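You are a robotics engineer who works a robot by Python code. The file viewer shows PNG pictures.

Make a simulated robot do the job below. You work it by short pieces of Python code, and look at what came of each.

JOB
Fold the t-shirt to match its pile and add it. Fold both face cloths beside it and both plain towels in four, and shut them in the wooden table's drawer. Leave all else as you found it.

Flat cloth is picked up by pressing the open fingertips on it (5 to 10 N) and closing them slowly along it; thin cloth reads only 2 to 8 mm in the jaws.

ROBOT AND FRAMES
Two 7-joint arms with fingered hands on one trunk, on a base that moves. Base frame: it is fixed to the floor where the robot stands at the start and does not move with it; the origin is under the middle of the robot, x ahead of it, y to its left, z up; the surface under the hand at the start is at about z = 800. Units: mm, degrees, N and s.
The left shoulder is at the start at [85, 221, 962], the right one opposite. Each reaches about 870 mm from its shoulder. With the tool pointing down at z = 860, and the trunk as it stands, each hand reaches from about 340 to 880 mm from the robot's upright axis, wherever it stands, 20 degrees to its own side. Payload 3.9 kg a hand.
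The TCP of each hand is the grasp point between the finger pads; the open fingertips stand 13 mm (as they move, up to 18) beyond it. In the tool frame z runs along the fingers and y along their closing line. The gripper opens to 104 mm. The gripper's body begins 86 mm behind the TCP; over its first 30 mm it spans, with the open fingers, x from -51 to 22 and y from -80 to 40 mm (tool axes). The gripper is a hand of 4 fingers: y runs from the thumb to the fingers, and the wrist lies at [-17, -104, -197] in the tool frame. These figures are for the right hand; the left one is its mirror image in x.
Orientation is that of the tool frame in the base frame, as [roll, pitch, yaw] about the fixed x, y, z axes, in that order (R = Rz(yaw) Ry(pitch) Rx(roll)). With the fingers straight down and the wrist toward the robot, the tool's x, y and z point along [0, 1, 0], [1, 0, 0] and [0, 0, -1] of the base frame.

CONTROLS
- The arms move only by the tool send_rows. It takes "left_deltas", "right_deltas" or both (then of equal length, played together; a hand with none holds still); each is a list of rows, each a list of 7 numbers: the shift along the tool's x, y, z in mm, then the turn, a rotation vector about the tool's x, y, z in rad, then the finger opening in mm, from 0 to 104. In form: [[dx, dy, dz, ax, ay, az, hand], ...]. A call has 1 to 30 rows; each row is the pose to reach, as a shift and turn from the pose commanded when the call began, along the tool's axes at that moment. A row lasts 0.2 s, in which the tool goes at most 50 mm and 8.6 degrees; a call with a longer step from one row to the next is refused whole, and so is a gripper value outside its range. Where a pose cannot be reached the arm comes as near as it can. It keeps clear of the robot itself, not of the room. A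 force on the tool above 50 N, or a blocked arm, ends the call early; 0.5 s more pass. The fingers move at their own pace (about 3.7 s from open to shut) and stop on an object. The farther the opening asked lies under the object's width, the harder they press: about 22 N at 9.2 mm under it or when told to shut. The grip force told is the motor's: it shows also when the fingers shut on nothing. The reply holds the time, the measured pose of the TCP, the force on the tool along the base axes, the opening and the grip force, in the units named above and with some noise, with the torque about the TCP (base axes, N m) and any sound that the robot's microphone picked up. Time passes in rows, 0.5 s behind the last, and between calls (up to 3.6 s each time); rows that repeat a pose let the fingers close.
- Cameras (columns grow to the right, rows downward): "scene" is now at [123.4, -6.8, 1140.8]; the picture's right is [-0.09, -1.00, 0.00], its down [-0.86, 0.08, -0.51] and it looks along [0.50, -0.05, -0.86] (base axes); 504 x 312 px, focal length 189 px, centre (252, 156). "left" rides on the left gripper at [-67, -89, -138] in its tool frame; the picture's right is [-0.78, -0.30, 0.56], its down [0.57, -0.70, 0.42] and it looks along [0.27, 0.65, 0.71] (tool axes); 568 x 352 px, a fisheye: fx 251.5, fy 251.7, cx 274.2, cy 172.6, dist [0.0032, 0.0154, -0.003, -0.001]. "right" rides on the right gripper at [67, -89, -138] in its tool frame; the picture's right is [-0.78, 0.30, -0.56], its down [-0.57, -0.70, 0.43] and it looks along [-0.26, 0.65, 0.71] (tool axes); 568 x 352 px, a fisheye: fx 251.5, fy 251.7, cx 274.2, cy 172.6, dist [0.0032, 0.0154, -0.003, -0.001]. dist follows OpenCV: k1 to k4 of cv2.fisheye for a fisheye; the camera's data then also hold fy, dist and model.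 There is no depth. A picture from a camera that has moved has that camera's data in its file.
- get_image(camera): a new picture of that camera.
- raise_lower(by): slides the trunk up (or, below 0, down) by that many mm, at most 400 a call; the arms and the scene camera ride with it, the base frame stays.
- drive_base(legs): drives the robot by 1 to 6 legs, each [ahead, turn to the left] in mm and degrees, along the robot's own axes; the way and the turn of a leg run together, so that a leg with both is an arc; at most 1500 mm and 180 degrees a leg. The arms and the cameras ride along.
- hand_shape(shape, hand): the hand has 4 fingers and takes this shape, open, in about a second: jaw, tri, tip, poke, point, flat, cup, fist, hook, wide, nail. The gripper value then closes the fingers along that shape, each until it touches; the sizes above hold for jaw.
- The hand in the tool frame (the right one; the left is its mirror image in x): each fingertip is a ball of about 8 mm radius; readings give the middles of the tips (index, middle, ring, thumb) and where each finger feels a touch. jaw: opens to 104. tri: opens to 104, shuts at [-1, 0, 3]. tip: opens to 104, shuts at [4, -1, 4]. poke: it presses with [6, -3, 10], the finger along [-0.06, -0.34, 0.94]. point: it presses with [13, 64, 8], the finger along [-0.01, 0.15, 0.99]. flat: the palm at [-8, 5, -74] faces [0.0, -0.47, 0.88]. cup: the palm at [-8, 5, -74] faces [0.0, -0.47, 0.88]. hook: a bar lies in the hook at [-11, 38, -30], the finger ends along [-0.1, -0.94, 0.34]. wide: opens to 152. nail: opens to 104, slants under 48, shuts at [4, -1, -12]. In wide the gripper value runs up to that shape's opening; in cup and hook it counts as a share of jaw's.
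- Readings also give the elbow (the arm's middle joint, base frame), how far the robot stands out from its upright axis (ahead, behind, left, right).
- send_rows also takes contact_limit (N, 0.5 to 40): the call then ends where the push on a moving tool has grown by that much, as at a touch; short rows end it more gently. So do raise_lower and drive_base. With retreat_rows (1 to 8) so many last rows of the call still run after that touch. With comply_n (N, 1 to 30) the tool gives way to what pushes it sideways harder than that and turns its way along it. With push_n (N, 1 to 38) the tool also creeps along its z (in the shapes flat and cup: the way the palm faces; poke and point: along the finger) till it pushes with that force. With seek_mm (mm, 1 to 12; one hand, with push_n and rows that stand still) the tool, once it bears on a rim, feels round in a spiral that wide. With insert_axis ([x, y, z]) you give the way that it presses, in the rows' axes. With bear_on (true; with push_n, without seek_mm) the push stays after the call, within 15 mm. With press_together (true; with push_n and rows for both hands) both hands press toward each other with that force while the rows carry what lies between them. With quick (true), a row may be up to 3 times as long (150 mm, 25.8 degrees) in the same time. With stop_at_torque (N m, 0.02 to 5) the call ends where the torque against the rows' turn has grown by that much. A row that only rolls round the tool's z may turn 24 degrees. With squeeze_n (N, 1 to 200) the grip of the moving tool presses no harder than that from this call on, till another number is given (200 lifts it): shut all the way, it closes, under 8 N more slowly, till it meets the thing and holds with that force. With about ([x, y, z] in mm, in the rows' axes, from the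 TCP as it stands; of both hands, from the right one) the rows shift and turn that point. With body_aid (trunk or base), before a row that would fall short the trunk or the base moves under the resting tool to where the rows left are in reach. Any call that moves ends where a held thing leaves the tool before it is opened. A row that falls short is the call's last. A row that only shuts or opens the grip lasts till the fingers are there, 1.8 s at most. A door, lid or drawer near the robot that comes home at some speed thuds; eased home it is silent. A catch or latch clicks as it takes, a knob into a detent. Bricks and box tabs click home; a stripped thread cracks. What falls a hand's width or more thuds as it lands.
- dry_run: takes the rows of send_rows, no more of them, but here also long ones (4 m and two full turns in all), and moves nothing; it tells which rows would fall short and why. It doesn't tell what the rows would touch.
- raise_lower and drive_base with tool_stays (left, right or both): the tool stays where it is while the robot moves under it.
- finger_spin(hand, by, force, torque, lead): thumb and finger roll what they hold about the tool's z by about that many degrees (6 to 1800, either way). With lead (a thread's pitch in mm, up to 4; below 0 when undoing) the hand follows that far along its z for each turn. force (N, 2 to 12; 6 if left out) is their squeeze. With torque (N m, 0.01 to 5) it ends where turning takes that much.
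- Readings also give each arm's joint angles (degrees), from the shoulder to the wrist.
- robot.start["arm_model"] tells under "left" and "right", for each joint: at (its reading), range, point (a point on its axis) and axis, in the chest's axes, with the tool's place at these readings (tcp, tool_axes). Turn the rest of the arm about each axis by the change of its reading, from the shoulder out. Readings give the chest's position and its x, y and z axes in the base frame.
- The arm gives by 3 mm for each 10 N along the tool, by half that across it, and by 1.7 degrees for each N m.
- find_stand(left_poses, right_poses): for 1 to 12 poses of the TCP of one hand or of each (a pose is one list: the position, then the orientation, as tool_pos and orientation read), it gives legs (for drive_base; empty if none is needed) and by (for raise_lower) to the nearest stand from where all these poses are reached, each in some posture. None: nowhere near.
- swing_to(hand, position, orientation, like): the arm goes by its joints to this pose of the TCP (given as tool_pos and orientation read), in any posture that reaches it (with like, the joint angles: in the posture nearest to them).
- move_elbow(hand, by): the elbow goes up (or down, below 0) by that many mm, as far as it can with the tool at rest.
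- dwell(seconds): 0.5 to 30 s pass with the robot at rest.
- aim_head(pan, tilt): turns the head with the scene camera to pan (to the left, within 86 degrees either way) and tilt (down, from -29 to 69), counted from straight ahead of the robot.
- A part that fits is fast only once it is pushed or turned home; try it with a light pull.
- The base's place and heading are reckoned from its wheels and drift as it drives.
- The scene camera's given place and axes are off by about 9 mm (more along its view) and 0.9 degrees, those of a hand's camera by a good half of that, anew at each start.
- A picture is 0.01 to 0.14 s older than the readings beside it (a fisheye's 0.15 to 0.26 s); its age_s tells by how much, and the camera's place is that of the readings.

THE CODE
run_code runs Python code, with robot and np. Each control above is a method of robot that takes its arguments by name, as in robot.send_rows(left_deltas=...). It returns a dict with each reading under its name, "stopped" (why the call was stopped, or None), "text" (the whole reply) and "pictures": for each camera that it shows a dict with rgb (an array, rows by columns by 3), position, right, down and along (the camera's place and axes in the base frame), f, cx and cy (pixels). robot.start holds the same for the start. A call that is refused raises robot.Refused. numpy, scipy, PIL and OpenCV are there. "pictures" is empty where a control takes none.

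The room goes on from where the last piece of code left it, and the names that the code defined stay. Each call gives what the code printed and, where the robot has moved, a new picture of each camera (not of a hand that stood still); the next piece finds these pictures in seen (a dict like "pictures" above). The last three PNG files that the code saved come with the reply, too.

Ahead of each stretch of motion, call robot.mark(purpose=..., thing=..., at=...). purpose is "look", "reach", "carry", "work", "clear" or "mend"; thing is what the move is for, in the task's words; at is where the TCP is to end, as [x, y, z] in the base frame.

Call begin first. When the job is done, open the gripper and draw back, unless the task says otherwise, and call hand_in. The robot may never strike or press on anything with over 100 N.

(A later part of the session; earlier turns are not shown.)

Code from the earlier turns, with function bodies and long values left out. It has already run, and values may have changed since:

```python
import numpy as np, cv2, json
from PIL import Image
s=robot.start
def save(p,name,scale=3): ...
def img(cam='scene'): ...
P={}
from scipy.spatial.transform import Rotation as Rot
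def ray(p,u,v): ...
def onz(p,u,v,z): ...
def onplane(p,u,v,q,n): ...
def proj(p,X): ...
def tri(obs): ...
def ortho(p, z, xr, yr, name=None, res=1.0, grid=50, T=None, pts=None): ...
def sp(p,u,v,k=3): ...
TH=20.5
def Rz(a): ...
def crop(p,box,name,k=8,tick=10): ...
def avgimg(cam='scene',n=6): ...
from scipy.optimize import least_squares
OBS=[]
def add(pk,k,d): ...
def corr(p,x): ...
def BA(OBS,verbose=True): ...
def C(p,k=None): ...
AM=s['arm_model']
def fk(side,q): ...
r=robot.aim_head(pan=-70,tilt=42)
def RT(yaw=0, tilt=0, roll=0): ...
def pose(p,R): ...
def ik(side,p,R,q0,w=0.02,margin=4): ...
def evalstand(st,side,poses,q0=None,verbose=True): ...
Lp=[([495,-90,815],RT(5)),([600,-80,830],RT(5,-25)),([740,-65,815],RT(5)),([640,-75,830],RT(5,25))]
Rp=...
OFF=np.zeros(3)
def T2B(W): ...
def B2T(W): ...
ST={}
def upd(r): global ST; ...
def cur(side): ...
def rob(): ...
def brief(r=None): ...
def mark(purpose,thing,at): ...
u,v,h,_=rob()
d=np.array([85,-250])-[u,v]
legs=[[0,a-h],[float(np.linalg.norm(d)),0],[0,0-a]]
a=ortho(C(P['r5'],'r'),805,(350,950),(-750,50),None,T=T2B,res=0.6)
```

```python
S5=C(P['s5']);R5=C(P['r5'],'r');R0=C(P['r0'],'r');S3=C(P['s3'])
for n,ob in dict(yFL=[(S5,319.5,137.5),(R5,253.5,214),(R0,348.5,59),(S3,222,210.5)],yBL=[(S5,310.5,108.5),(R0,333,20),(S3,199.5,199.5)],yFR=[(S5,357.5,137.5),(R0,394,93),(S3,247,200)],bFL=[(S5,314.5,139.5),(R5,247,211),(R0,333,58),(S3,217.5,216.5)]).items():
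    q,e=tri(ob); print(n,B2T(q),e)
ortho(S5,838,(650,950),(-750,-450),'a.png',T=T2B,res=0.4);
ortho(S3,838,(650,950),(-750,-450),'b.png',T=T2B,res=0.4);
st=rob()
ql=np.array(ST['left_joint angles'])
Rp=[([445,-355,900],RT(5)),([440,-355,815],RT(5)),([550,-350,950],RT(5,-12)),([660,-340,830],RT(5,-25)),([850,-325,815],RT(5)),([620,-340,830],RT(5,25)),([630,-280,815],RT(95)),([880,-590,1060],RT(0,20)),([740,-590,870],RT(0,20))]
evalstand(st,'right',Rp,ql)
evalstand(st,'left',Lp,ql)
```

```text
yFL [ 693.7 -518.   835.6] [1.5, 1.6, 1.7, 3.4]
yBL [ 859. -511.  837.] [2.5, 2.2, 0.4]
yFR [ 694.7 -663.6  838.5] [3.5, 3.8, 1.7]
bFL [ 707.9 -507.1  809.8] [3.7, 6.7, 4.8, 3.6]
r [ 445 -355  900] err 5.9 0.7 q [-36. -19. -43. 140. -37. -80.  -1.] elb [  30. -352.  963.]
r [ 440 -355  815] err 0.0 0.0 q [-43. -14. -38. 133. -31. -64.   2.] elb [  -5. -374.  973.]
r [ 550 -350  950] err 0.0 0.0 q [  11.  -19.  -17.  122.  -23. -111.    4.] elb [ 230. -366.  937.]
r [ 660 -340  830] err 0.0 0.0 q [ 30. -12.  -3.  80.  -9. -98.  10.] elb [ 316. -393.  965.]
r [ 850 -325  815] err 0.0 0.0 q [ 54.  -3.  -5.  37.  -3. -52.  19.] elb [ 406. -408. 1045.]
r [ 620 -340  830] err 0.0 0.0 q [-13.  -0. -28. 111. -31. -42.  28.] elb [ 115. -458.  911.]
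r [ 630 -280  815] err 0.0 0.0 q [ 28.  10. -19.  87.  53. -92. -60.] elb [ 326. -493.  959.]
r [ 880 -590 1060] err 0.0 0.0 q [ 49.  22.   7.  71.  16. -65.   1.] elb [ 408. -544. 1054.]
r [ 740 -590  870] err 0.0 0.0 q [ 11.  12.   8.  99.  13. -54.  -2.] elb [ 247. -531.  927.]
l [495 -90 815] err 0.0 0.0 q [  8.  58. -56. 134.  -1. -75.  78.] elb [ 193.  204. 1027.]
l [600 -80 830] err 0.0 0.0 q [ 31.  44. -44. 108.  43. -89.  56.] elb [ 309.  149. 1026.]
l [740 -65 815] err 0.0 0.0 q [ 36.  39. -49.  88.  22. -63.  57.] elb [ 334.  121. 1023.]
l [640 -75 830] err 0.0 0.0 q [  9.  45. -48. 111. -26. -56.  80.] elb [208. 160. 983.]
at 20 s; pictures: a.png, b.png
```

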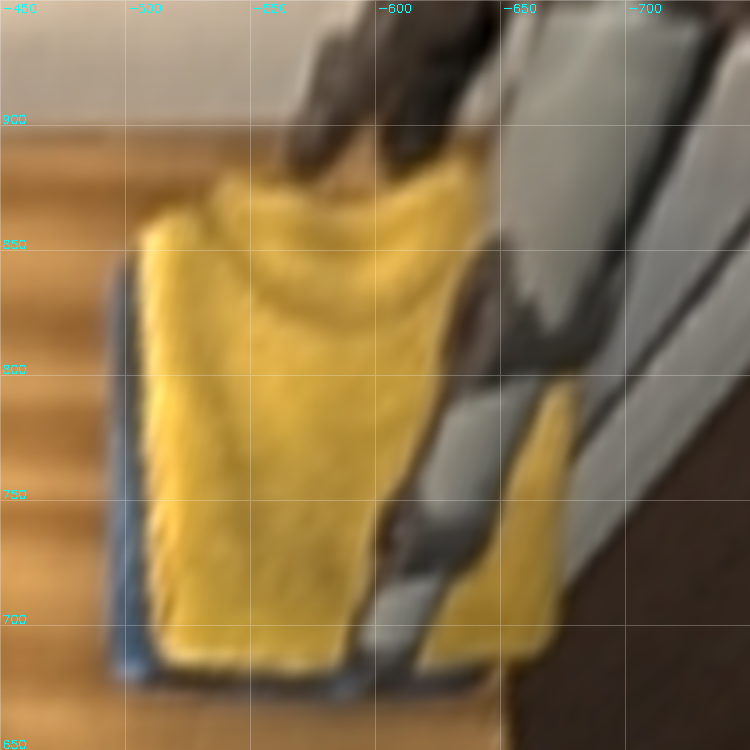

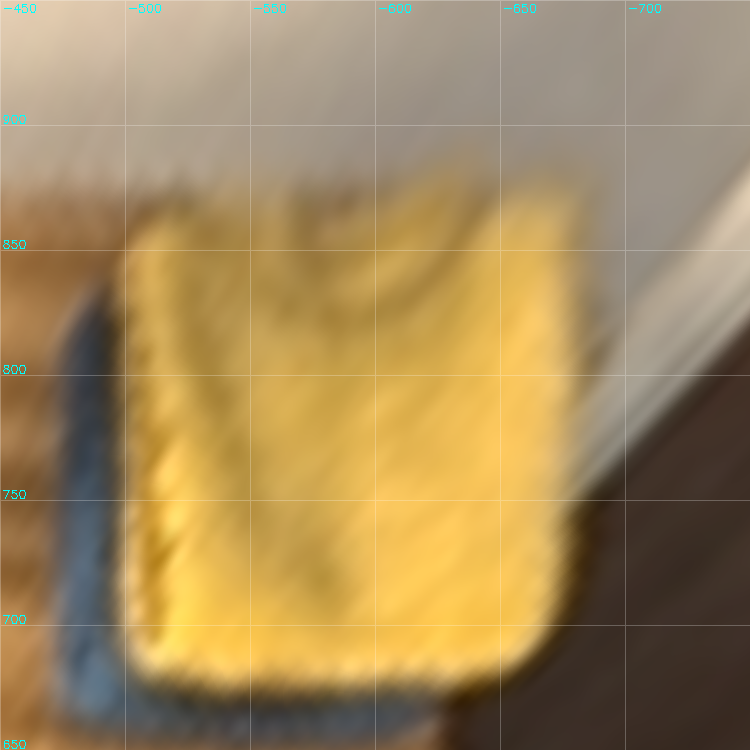

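```python
from scipy.interpolate import PchipInterpolator
from scipy.spatial.transform import RotationSpline, Slerp
WID={'left':104.,'right':104.}
def spline(side,wps,n,ease=True,ts=None,start=None):
    # wps: list of (p,R,w) after the current pose; returns n poses
    p0,R0=cur(side) if start is None else start[:2]
    w0=WID[side] if start is None else start[2]
    Ps=[p0];Rs=[R0];Ws=[w0]
    for p,R,w in wps:
        Ps.append(Ps[-1] if p is None else np.array(p,float)); Rs.append(Rs[-1] if R is None else R); Ws.append(Ws[-1] if w is None else w)
    Ps=np.array(Ps); RR=Rot.from_matrix(Rs)
    if ts is None:
        d=np.maximum(np.maximum(np.linalg.norm(np.diff(Ps,axis=0),axis=1),np.degrees((RR[1:]*RR[:-1].inv()).magnitude())*5),1)
        ts=np.r_[0,np.cumsum(d)]/d.sum()
    else: ts=np.r_[0,ts]
    t=np.arange(1,n+1)/n
    if ease: t=0.45*t+0.55*(0.5-0.5*np.cos(np.pi*t))
    t=np.clip(t,0,1)
    pp=PchipInterpolator(ts,Ps)(t) if len(ts)>2 else Ps[0]+t[:,None]*(Ps[1]-Ps[0])
    rr=Slerp(ts,RR)(np.clip(t,0,ts[-1])).as_matrix(); ww=np.interp(t,ts,Ws)
    return [(pp[i],rr[i],ww[i]) for i in range(n)]
def torows(side,poses):
    p0,R0=cur(side)
    return [[float(a) for a in np.r_[R0.T@(np.array(p,float)-p0),Rot.from_matrix(R0.T@R).as_rotvec(),np.clip(w,0,152)]] for p,R,w in poses]
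def maxstep(side,poses):
    p0,R0=cur(side); m=0;a=0
    for p,R,w in poses:
        m=max(m,np.linalg.norm(p-p0)); a=max(a,np.degrees(Rot.from_matrix(R0.T@R).magnitude())); p0,R0=np.array(p,float),R
    return m,a
def play(L=None,R=None,dry=False,**kw):
    n=len(L or R)
    for i in range(0,n,30):
        a={}
        if L: a['left_deltas']=torows('left',L[i:i+30])
        if R: a['right_deltas']=torows('right',R[i:i+30])
        if dry:
            print(robot.dry_run(**a)['text']); continue
        r=upd(robot.send_rows(**a,**kw))
        if L: WID['left']=L[min(i+29,n-1)][2]
        if R: WID['right']=R[min(i+29,n-1)][2]
        if r['stopped']: print('STOPPED',r['stopped']); break
    return ST
def plan(L=None,R=None,v=40,va=7.5,n=None,tsL=None,tsR=None,ease=True):
    k=n or 2
    while True:
        l=spline('left',L,k,ease,tsL) if L else None; r=spline('right',R,k,ease,tsR) if R else None
        ok=all(maxstep(sd,q)[0]<=v and maxstep(sd,q)[1]<=va for sd,q in(('left',l),('right',r)) if q)
        if ok: return l,r
        k+=1
def go(L=None,R=None,v=40,va=7.5,n=None,tsL=None,tsR=None,ease=True,dry=False,**kw):
    l,r=plan(L,R,v,va,n,tsL,tsR,ease); return play(l,r,dry=dry,**kw)
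def dirv(a): return np.array([np.cos(np.radians(a)),np.sin(np.radians(a)),0])
hc=np.array([467,-77,0.]); stp=np.array([408,-379,0.])
gL=hc+dirv(-40)*(8+25); gR=stp+dirv(17)*(10+28)
print(gL,gR)
q,e,ea=ik('right',Rz(-rob()[2])@(gR+[15,0,870]-rob()[[0,1,3]]),Rz(-rob()[2])@RT(17),np.array([15,70,-65,135,-5,-75,85.])); print(q,e,ea)
evalstand(rob(),'right',[(gR+[0,0,815],RT(17)),([545,-360,935],RT(8,-10)),([660,-350,830],RT(0,-25))],q)
go(L=[(gL+[0,0,860],RT(-40),34)],dry=True)
go(R=[(gR+[15,0,870],RT(17),40)],dry=True)
```

```text
[492.3 -98.2   0. ] [ 444.3 -367.9    0. ]
[-32.8 -18.8 -32.3 140.  -20.2 -80.2 -17.3] 0.1663007298205757 0.016066902891143455
r [ 444. -368.  815.] err 0.0 0.0 q [-40. -16. -31. 136. -17. -69. -17.] elb [   9. -370.  965.]
r [ 545 -360  935] err 0.0 0.0 q [   6.  -19.  -17.  124.  -22. -107.   -1.] elb [ 209. -368.  932.]
r [ 660 -350  830] err 0.0 0.0 q [ 29. -12.  -2.  81. -11. -98.  14.] elb [ 314. -393.  963.]
every row is in reach
left fingertips at the last pose, as now bent (base frame): [[547.0, 50.0, 857.0], [556.0, 71.0, 856.0], [564.0, 94.0, 860.0], [439.0, 101.0, 859.0]]
every row is in reach
right fingertips at the last pose, as now bent (base frame): [[598.0, -138.0, 867.0], [613.0, -156.0, 866.0], [628.0, -175.0, 870.0], [511.0, -220.0, 869.0]]
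at 20 s; pictures: scene
```

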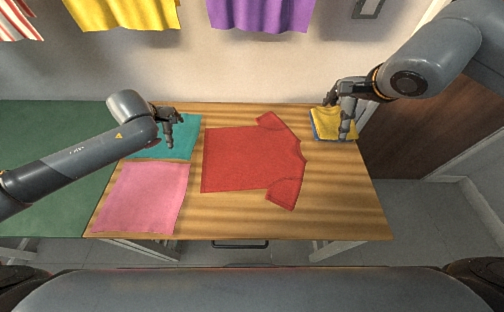

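```python
def toch(p,R,st=None):
    st=rob() if st is None else st
    return Rz(-st[2])@(np.array(p,float)-st[[0,1,3]]),Rz(-st[2])@R
def family(side,p,R,flip=False,st=None,q2s=range(-10,100,12)):
    st=rob() if st is None else np.array(st,float)
    pc,Rc=toch(p,R,st); rg=np.array(AM[side]['range'])
    q=np.array([0,20,-40,120,-10,-75,50.]) if not flip else np.array([0,20,-40,120,-190,75,-130.])
    for q2 in q2s:
        def f(q):
            pp,RR,pts=fk(side,q); return np.r_[pp-pc,Rot.from_matrix(RR@Rc.T).as_rotvec()*300,q[1]-q2]
        o=least_squares(f,q); q=o.x; pts=fk(side,q)[2]@Rz(st[2]).T+st[[0,1,3]]
        print(q.round(0),round(o.cost,1),'elb',pts[3].round(0),'OK' if np.all((q>rg[:,0])&(q<rg[:,1])) else '')
family('right',gR+[0,0,815],RT(17)); print()
family('right',gR+[30,0,870],RT(17)); print()
family('right',[545,-360,935],RT(8,-10)); print()
family('right',[560,-400,950],RT(8,0));
```

```text
[-38. -10. -31. 136. -16. -69. -12.] 0.0 elb [   8. -397.  956.] OK
[-34.   2. -33. 137. -13. -69.  -0.] 0.0 elb [  13. -459.  943.] OK
[-29.  14. -34. 138. -11. -69.  12.] 0.0 elb [  27. -520.  940.] OK
[-25.  26. -37. 138.  -9. -69.  24.] 0.0 elb [  51. -580.  948.] OK
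[-19.  38. -41. 139.  -7. -68.  36.] 0.0 elb [  84. -634.  967.] OK
[-11.  50. -47. 140.  -5. -66.  49.] 0.0 elb [ 126. -680.  997.] OK
[  0.  62. -58. 141.  -4. -64.  64.] 0.0 elb [ 179. -715. 1040.] OK
[ 27.  74. -84. 142.  -5. -61.  85.] 0.0 elb [ 257. -733. 1113.] OK
[  47.   77. -103.  142.   -7.  -59.   96.] 45.6 elb [ 295. -729. 1157.] OK
[  46.   78. -103.  142.   -7.  -58.   96.] 221.2 elb [ 292. -731. 1160.] OK

[-26. -10. -30. 139. -16. -82.  -8.] 0.0 elb [  61. -405.  931.] OK
[-22.   2. -31. 140. -11. -83.   2.] 0.0 elb [  69. -466.  920.] OK
[-18.  14. -32. 141.  -6. -83.  13.] 0.0 elb [  85. -526.  921.] OK
[-14.  26. -35. 142.  -2. -81.  24.] 0.0 elb [ 107. -584.  934.] OK
[ -9.  38. -38. 143.   3. -79.  36.] 0.0 elb [ 134. -637.  959.] OK
[ -3.  50. -42. 144.   6. -76.  47.] 0.0 elb [ 167. -681.  996.] 
[  6.  62. -50. 145.   8. -71.  59.] 0.0 elb [ 205. -715. 1045.] 
[ 23.  74. -66. 147.   9. -66.  74.] 0.0 elb [ 250. -735. 1112.] 
[  59.   82. -104.  147.    6.  -58.   93.] 10.6 elb [ 305. -728. 1202.] 
[  59.   83. -104.  147.    6.  -57.   93.] 129.0 elb [ 301. -730. 1205.] 

[   7.  -10.  -20.  126.  -14. -109.    7.] 0.0 elb [ 218. -409.  921.] OK
[   9.    2.  -23.  128.   -4. -110.   18.] 0.0 elb [ 232. -467.  917.] OK
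[  12.   14.  -27.  130.    7. -109.   29.] 0.0 elb [ 248. -524.  926.] OK
[  15.   26.  -30.  132.   17. -106.   40.] 0.0 elb [ 265. -578.  949.] OK
[  20.   38.  -35.  134.   27. -101.   50.] 0.0 elb [ 283. -627.  985.] OK
[ 26.  50. -41. 136.  35. -95.  59.] 0.0 elb [ 302. -667. 1034.] OK
[ 37.  62. -51. 138.  42. -86.  69.] 0.0 elb [ 321. -696. 1099.] OK
[ 61.  74. -76. 139.  48. -71.  80.] 0.0 elb [ 342. -706. 1198.] OK
[ 82.  77. -97. 140.  49. -62.  87.] 42.7 elb [ 349. -697. 1258.] OK
[ 82.  78. -98. 141.  49. -61.  86.] 216.8 elb [ 346. -699. 1259.] OK

[   3.  -10.  -15.  132.  -13. -100.    0.] 0.0 elb [ 200. -413.  917.] OK
[   4.    2.  -18.  134.   -5. -101.   11.] 0.0 elb [ 206. -472.  912.] OK
[   6.   14.  -20.  135.    4. -100.   21.] 0.0 elb [ 215. -530.  919.] OK
[  7.  26. -23. 137.  11. -97.  31.] 0.0 elb [ 225. -586.  939.] OK
[ 10.  38. -26. 138.  19. -93.  41.] 0.0 elb [ 237. -636.  971.] OK
[ 14.  50. -31. 140.  25. -88.  51.] 0.0 elb [ 250. -678. 1014.] OK
[ 20.  62. -37. 141.  30. -81.  60.] 0.0 elb [ 263. -711. 1068.] OK
[ 30.  74. -48. 142.  34. -73.  70.] 0.0 elb [ 278. -731. 1133.] OK
[ 62.  86. -82. 144.  35. -61.  83.] 0.0 elb [ 297. -731. 1229.] OK
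[  79.   88. -100.  144.   34.  -56.   88.] 54.4 elb [ 301. -725. 1264.] OK
at 20 s; pictures: none, as the robot has not moved
```

```python
def swing(side,p,R,like=None):
    ps=pose(p,R); kw={} if like is None else dict(like=[float(a) for a in like])
    return upd(robot.swing_to(hand=side,position=[float(a) for a in ps[:3]],orientation=[float(a) for a in ps[3:]],**kw))
mark('reach','t-shirt',gR+[0,0,850])
try:
    swing('right',[520,-385,925],RT(10),[10,42,-33,140,15,-85,45]); brief()
except robot.Refused as e: print('REFUSED',e)
```

```text
t 23.8 stopped None rob [  82.  -250.8    1.1 1197.8]
  l [645.   28.1 904.3] z [0.0, -0.0, -1.0] yaw 1.6 F [-0.2, 0.0, 0.1] w 103.6 g 0.0 q [23, 70, -39, 120, 37, -62, 57] elb [ 245.  234. 1108.]
  r [ 519.4 -385.5  925. ] z [-0.0, 0.0, -1.0] yaw 10.0 F [0.1, 0.0, 0.2] w 104.0 g 0.0 q [4, 43, -33, 144, 14, -89, 46] elb [ 207. -657.  979.]
at 24 s; pictures: scene, right
```

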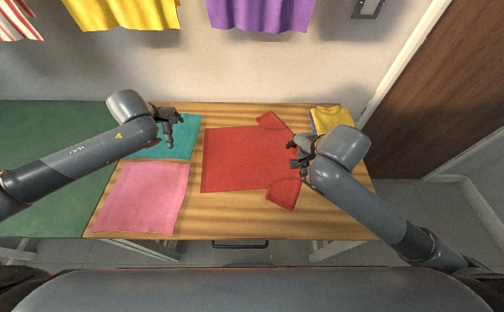

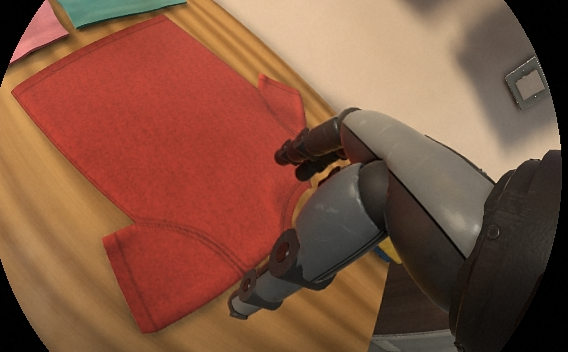

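```python
P['r6']=seen['right']
l,r=plan(L=[(gL+[10,15,870],RT(-35),40),(gL+[0,0,838],RT(-40),34)],R=[(gR+[15,0,865],RT(15),46),(gR+[0,0,838],RT(17),40)],n=12)
play(l,r,dry=True)
play(l,r); brief()
print(ST['left_fingertips'],ST['right_fingertips'])
def tips(side):
    p,R=cur(side); return p+np.array(ST[side+'_fingertips'])@R.T
print(tips('left'),tips('right'))
def handview(side,name,z=805,half=110,res=0.35,c=None):
    p=C(img(side),side[0]); c=cur(side)[0] if c is None else c
    im=ortho(p,z,(c[0]-half,c[0]+half),(c[1]-half,c[1]+half),None,res=res,T=T2B,grid=20,pts=tips(side))
    if name: Image.fromarray(im).save(name)
    return im
Image.fromarray(np.hstack([handview('left',None),handview('right',None)])).save('a.png')
```

```text
every row is in reach
left fingertips at the last pose, as now bent (base frame): [[547.0, 50.0, 835.0], [555.0, 71.0, 834.0], [563.0, 94.0, 838.0], [439.0, 101.0, 837.0]]
right fingertips at the last pose, as now bent (base frame): [[585.0, -143.0, 835.0], [600.0, -161.0, 834.0], [615.0, -180.0, 838.0], [498.0, -225.0, 837.0]]
t 26.6 stopped None rob [  82.  -250.8    1.1 1197.8]
  l [492.  -98.6 837.8] z [-0.0, 0.0, -1.0] yaw -40.1 F [0.1, 0.4, -0.1] w 35.5 g 1.2 q [12, 74, -50, 138, 31, -46, 33] elb [ 201.  243. 1102.]
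  r [ 444.8 -368.1  838. ] z [0.0, -0.0, -1.0] yaw 16.8 F [-0.1, 0.0, 0.2] w 40.3 g 0.0 q [-22, 30, -38, 142, -7, -73, 28] elb [  69. -600.  951.]
   | left joints allow a turn about the tool's z of: [230.0, -90.0]
   | right joints allow a turn about the tool's z of: [70.0, -300.0]
[[-9.5, 24.0, 4.2], [10.4, 25.4, 4.6], [31.1, 24.8, -0.5], [0.4, -23.8, 2.0]] [[9.2, 27.6, 3.9], [-11.0, 28.6, 3.9], [-31.6, 28.5, -0.3], [0.2, -29.2, 3.2]]
[[ 504.3 -121.3  833.5]
 [ 518.2 -106.9  833.1]
 [ 531.   -90.7  838.3]
 [ 474.1  -82.9  835.9]] [[ 468.5 -351.3  834.1]
 [ 475.3 -370.3  834.1]
 [ 481.2 -390.1  838.4]
 [ 416.8 -376.3  834.8]]
at 27 s; pictures: scene, right, left, a.png
```

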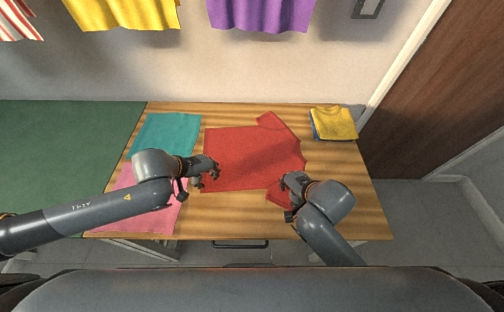

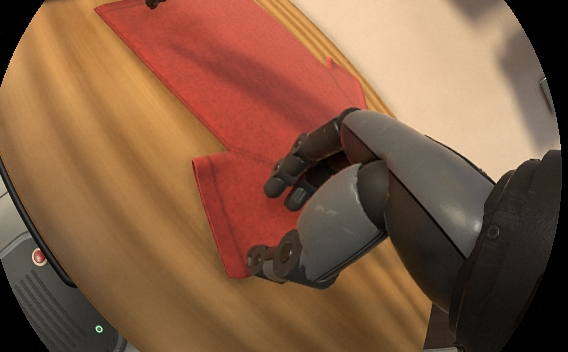

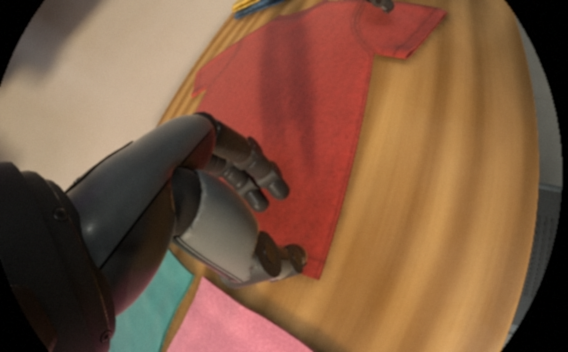

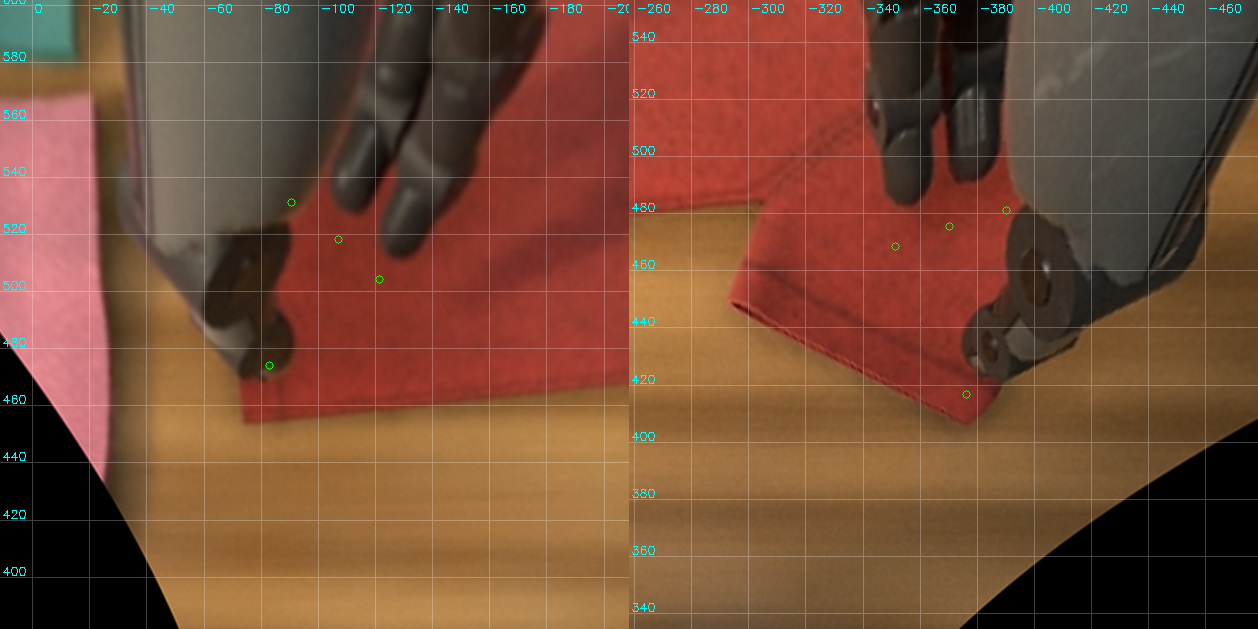

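```python
def overlay(p,pts,box,k=5,rad=8,col=(0,255,0),im=None):
    x0,y0,x1,y1=box
    if im is None: im=np.array(Image.fromarray(p['rgb'][y0:y1,x0:x1]).resize(((x1-x0)*k,(y1-y0)*k),Image.BICUBIC))
    for q in pts:
        Q=T2B(q); uv=proj(p,Q); r=rad*p['f']/np.linalg.norm(Q-p['position'])
        cv2.circle(im,(int((uv[0]-x0+.5)*k),int((uv[1]-y0+.5)*k)),int(r*k),col,1)
    return im
P['l7']=avgimg('left',3);P['r7']=avgimg('right',3);P['s7']=avgimg()
a=overlay(C(P['l7'],'l'),tips('left'),(220,150,340,290)); a=overlay(P['l7'],tips('left'),(220,150,340,290),col=(255,255,0),im=a)
b=overlay(C(P['r7'],'r'),tips('right'),(210,150,330,290)); b=overlay(P['r7'],tips('right'),(210,150,330,290),col=(255,255,0),im=b)
Image.fromarray(np.hstack([a,b])).save('a.png')
a=overlay(C(P['s7']),np.r_[tips('left'),tips('right')],(170,150,320,220),k=9); Image.fromarray(a).save('b.png')
ortho(C(P['l5'],'l'),805,(450,950),(-400,300),'c.png',T=T2B,res=0.6);
```

```text
at 27 s; pictures: a.png, b.png, c.png
```

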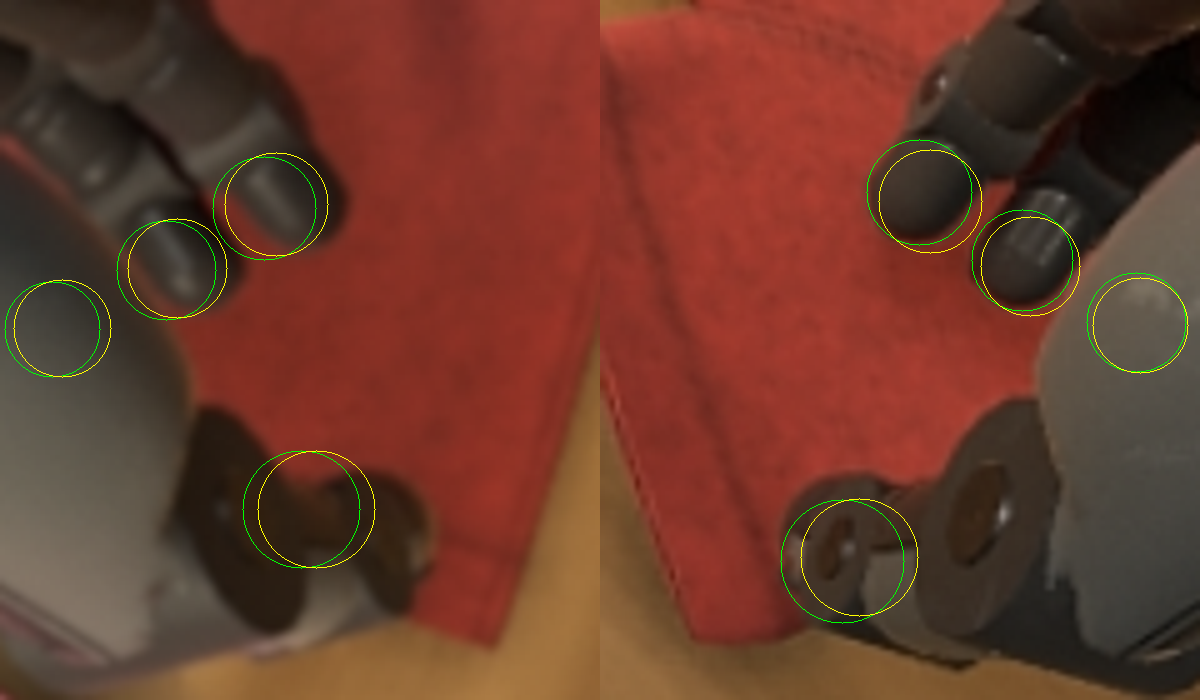

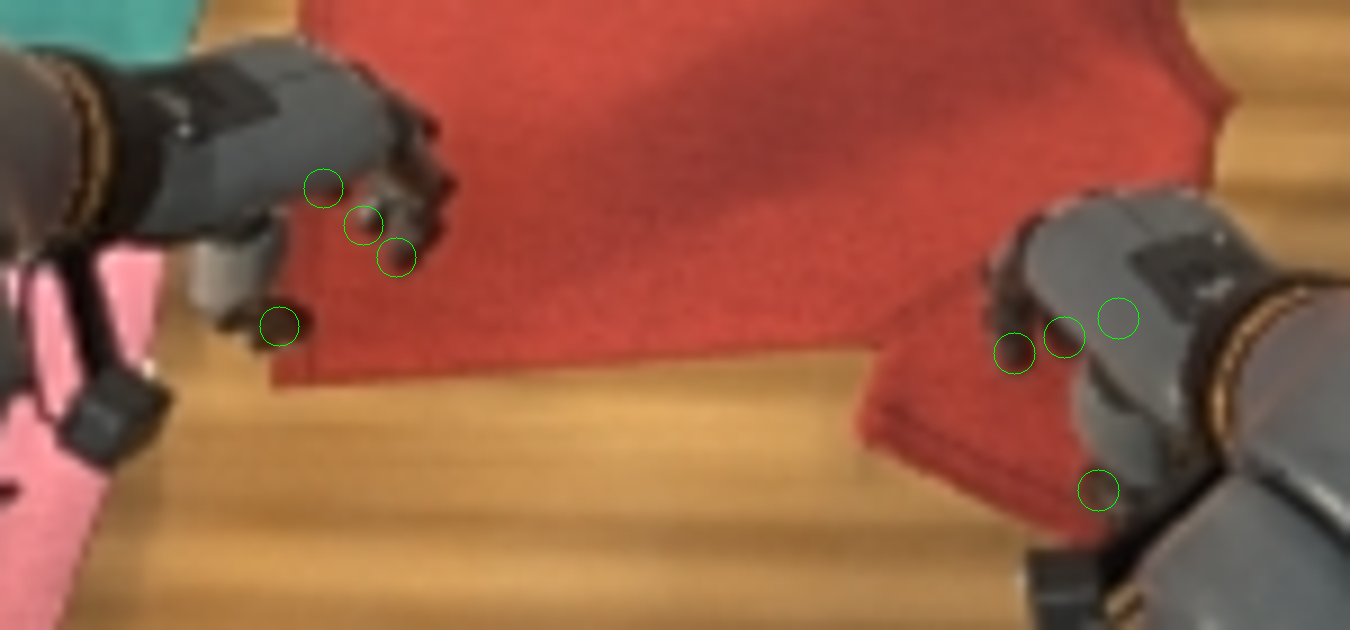

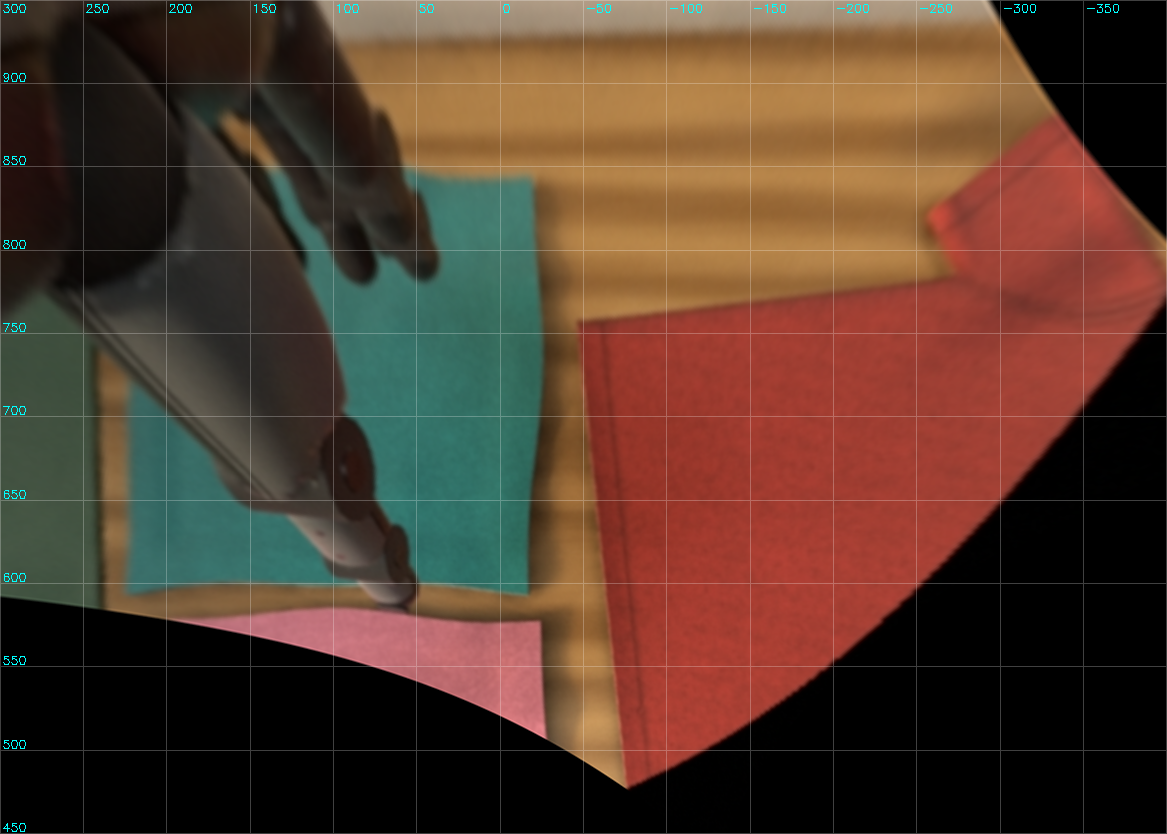

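```python
r=robot.get_image(camera='left'); print(list(r.keys()))
crop(P['l7'],(210,0,480,300),'a.png',4,20)
crop(P['r7'],(80,0,350,300),'b.png',4,20)
a=np.array(Image.fromarray(P['l5']['rgb']).resize((1420,880),Image.BICUBIC)); Image.fromarray(a).save('c.png')
```

```text
['stopped', 'text', 'taken', 'pictures']
at 27 s; pictures: a.png, b.png, c.png
```

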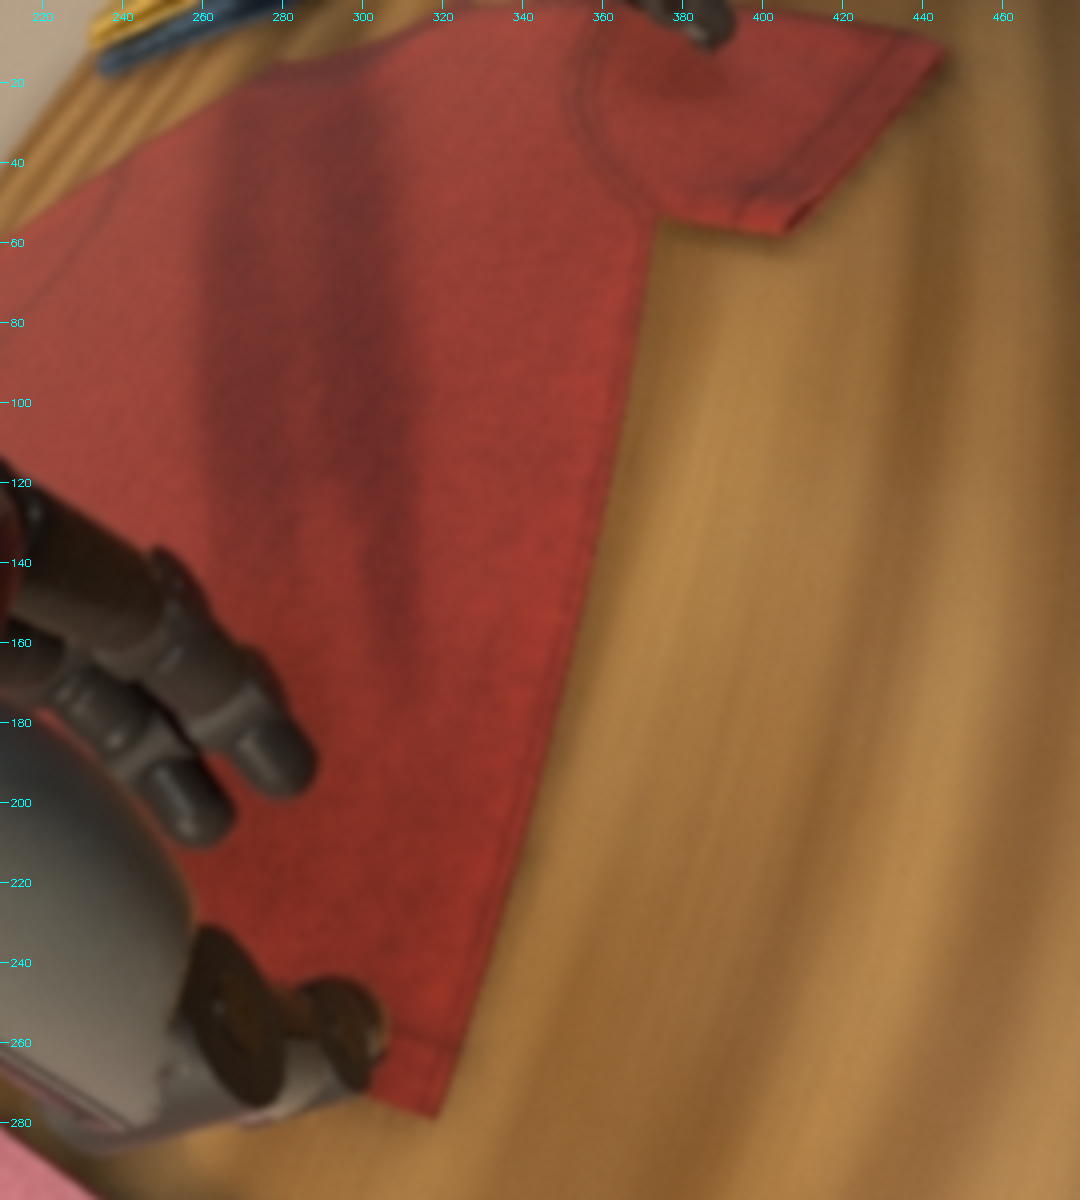

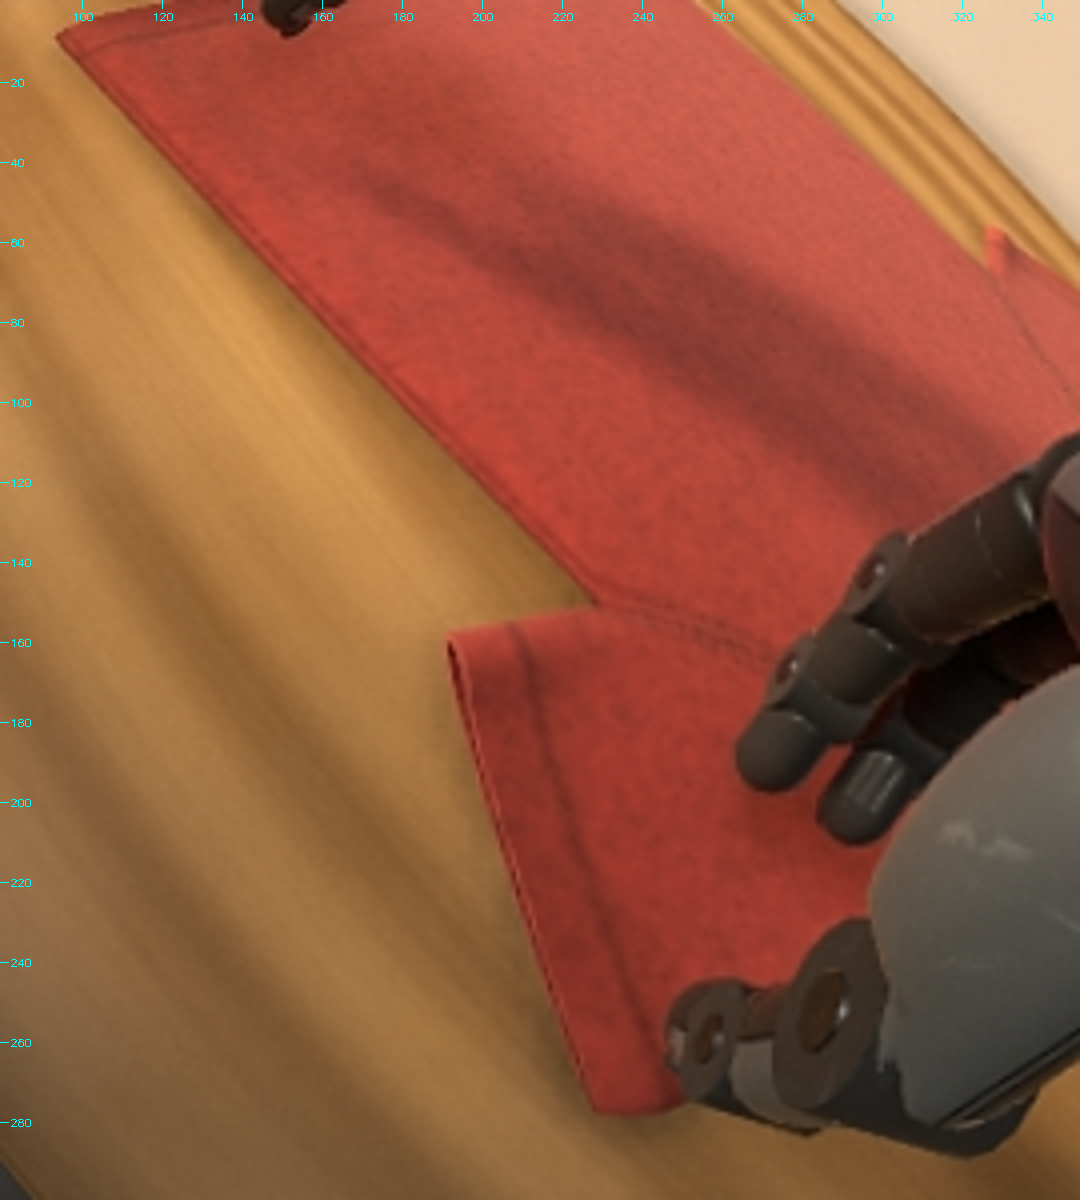

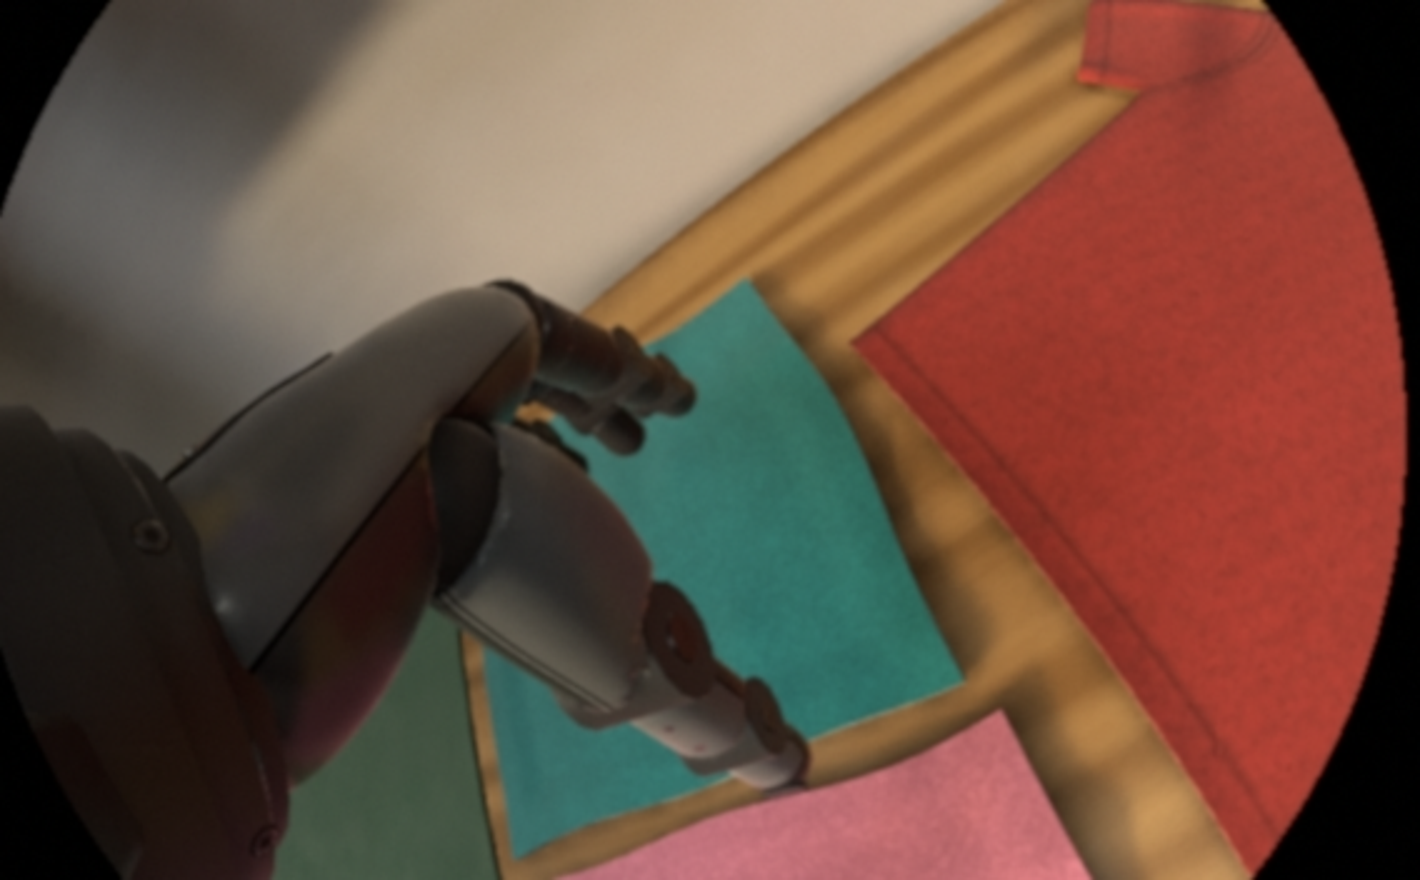

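```python
def addc(pk,box,k,d):
    for n,(u,v) in d.items(): OBS.append((pk,n,box[0]+(u+.5)/k-.5,box[1]+(v+.5)/k-.5))
addc('l7',(210,0),4,dict(hn=(437,1119),apn=(657,215),snl=(787,236),snt=(950,48)))
addc('r7',(80,0),4,dict(hn=(57,37),apn=(598,604),snl=(447,636),snt=(596,1113),sfl=(989,226)))
add('l5',2.5,dict(hf=(850,342),tFR=(749,277),tNR=(966,681),pFR=(1002,708),tNL=(516,859),sfl=(1077,81)))
def fromortho(pk,pc,z,d):
    for n,(u,v) in d.items():
        uv=proj(pc,T2B([u,v,z])); OBS.append((pk,n,uv[0],uv[1]))
fromortho('r5',R5,805,dict(hf=(763,-50),sfl=(825,-258),sft=(882,-333),cf=(703,-454),cn=(604,-464),snt=(407.5,-380),snl=(451,-294.5),apn=(487.5,-308),tFR=(849.5,-26),tNR=(597.5,-21),pFR=(583.5,-27.5)))
fromortho('s5',S5,805,dict(hf=(761,-46),hn=(463,-76),sfl=(824,-257),sft=(880,-333),cf=(701,-451),cn=(602,-461),snt=(404,-379),snl=(448,-294),apn=(485,-305),tFR=(848,-21),tNR=(594,-14),pFR=(579,-21),pNR=(328,-15),pNL=(332,233),pFL=(585,228)))
TIPOBS=[('l7',T2B(tips('left')[0]),279,190),('l7',T2B(tips('left')[1]),258.5,202),('r7',T2B(tips('right')[0]),272.5,187.5),('r7',T2B(tips('right')[1]),293,201)]
STIP=[('s7','l7',T2B(tips('left')[0]),170+397/9-.5,150+255/9-.5),('s7','r7',T2B(tips('right')[0]),170+1012/9-.5,150+350/9-.5)]
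def BA2():
    names=sorted({o[1] for o in OBS}); names=[n for n in names if sum(o[1]==n for o in OBS)>1]
    pks=sorted({o[0] for o in OBS}); hp=[k for k in pks if k[0]!='s']
    X0=[]
    for n in names:
        ob=[(P[o[0]],o[2],o[3]) for o in OBS if o[1]==n]
        X0.append(tri(ob)[0] if n[0]=='X' else onz(*ob[0],800))
    nh=len(hp); rc=np.r_[T2B(np.r_[rob()[:2],0])[:2],0]
    def res(x):
        cam={k:x[6*i:6*i+6] for i,k in enumerate('srl')}; z=x[18]; dr=x[19:22]; arm=x[22:22+6*nh].reshape(-1,6); X=x[22+6*nh:].reshape(-1,3); r=[]
        pp={}
        for k in pks:
            q=corr(P[k],cam[k[0]])
            if k in hp: q=corr(q,arm[hp.index(k)])
            if int(k[1:])<5:
                Rd=Rz(dr[2]); q['position']=Rd@(q['position']-rc)+rc+[dr[0],dr[1],0]
                for a in('right','down','along'): q[a]=Rd@q[a]
            pp[k]=q
        for o in OBS:
            if o[1] in names: r+=list((proj(pp[o[0]],X[names.index(o[1])])-o[2:])/(0.5 if o[0][0]=='s' else 0.9))
        for k,Q,u,v in TIPOBS: r+=list((proj(corr(P[k],cam[k[0]]),Q)-[u,v])/0.8)
        for n,q in zip(names,X):
            if n[0]!='X': r.append((q[2]-z-(0 if n in('BL','FR','gBL') else 3))/1.5)
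        r+=list(cam['s']/[5,5,10,.6,.6,.6])+list(cam['r']/[4,4,5,.4,.4,.4])+list(cam['l']/[4,4,5,.4,.4,.4])+[(z-800)/8]+list(dr/[4,4,.5])+list((arm/[2,2,2,.25,.25,.25]).ravel())
        return np.array(r)
    o=least_squares(res,np.r_[np.zeros(18),800,np.zeros(3+6*nh),np.ravel(X0)],loss='soft_l1',max_nfev=40)
    x=o.x; print(np.round(x[:18].reshape(3,6),2).tolist(),x[18],x[19:22],np.sqrt(np.mean(o.fun**2)))
    print(dict(zip(hp,x[22:22+6*nh].reshape(-1,6).round(1).tolist())))
    return {k:x[6*i:6*i+6] for i,k in enumerate('srl')},x[18],dict(zip(names,x[22+6*nh:].reshape(-1,3)))
CAM,z,X=BA2()
for n in ['hn','hf','snl','snt','apn','cn','cf','sft','sfl','XhR','FR']: print(n,B2T(X[n]))
Image.fromarray(np.hstack([handview('left',None,z+3),handview('right',None,z+3)])).save('a.png')
```

```text
[[-0.95, 1.53, -16.8, -0.08, 0.8, -0.02], [3.15, 2.67, 7.41, 0.12, -0.24, -0.12], [-3.53, 0.37, 1.63, -0.04, 0.19, 0.15]] 796.6018879631766 [-4.2 -3.1  0.3] 0.8069793820247283
{'l0': [1.8, -1.4, 0.4, -0.0, 0.0, -0.1], 'l5': [-0.2, -1.7, -0.8, 0.1, 0.1, 0.1], 'l7': [-1.0, -3.0, 1.2, 0.1, 0.0, 0.0], 'r0': [-0.4, -0.1, 2.2, 0.0, 0.0, 0.1], 'r5': [-0.9, -0.2, 0.5, 0.1, -0.1, -0.1], 'r7': [-1.1, 1.2, -1.2, -0.0, -0.1, -0.0]}
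hn [464.9 -73.9 799.4]
hf [764.7 -43.8 799.2]
snl [ 449.1 -292.8  800.6]
snt [ 406.1 -378.5  800.7]
apn [ 486.8 -304.6  798.6]
cn [ 604.8 -461.9  798.5]
cf [ 704.3 -451.   798.9]
sft [ 883.8 -330.3  799.7]
sfl [ 825.2 -255.9  802.6]
XhR [ 314.  -299.2  727.5]
FR [ 329.  -681.7  796.1]
at 27 s; pictures: a.png
```

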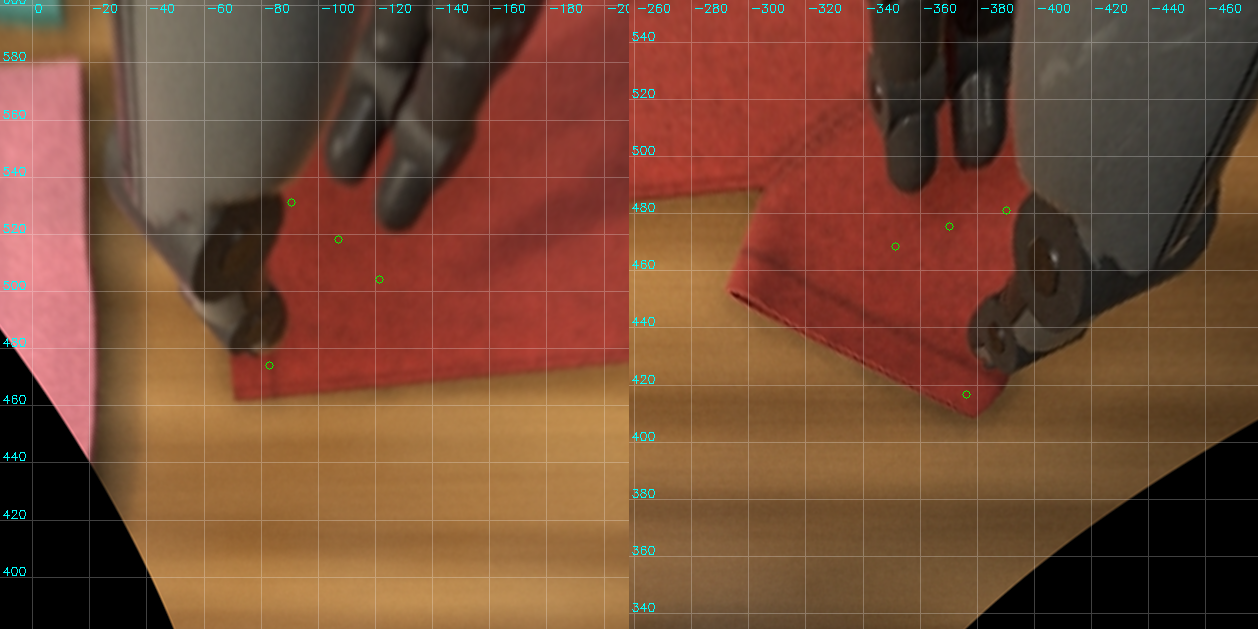

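```python
ZT=797
gL=np.array([462.5,-71.5,0])+dirv(-40)*(8+25); gR=np.array([408,-380,0])+dirv(17)*(10+28)
mark('reach','t-shirt',gR+[0,0,812])
go(L=[(gL+[0,0,817],RT(-40,2),34)],R=[(gR+[0,0,817],RT(17,1),40)],n=3)
def hold(side,n,w=None): 
    p,R=cur(side); return [(p,R,WID[side] if w is None else w)]*n
play(hold('left',4),hold('right',4),push_n=7); brief()
print(ST['left_fingertips'],ST['right_fingertips'])
```

```text
t 29.0 stopped None rob [  82.  -250.8    1.1 1197.9]
  l [487.3 -93.2 812.9] z [0.03, -0.02, -1.0] yaw -40.2 F [-0.4, 0.7, 8.4] w 34.4 g 0.1 q [7, 72, -51, 135, 25, -40, 32] elb [ 185.  241. 1092.]
  r [ 444.3 -368.5  815.3] z [0.02, 0.01, -1.0] yaw 17.3 F [0.3, -0.1, 7.8] w 38.9 g 0.1 q [-24, 31, -38, 139, -8, -67, 28] elb [  59. -602.  955.]
   | left_mean force: [-0.05, 0.46, 5.2]
   | right_mean force: [-0.01, -0.18, 5.83]
   | left joints allow a turn about the tool's z of: [260.0, -120.0]
   | right joints allow a turn about the tool's z of: [60.0, -310.0]
[[-9.6, 25.0, 3.9], [11.3, 25.7, 3.9], [31.1, 24.8, -0.5], [-0.2, -25.5, 2.7]] [[9.2, 27.8, 4.0], [-11.0, 28.6, 3.9], [-31.6, 28.5, -0.3], [0.2, -29.2, 3.2]]
at 29 s; pictures: scene, right, left
```

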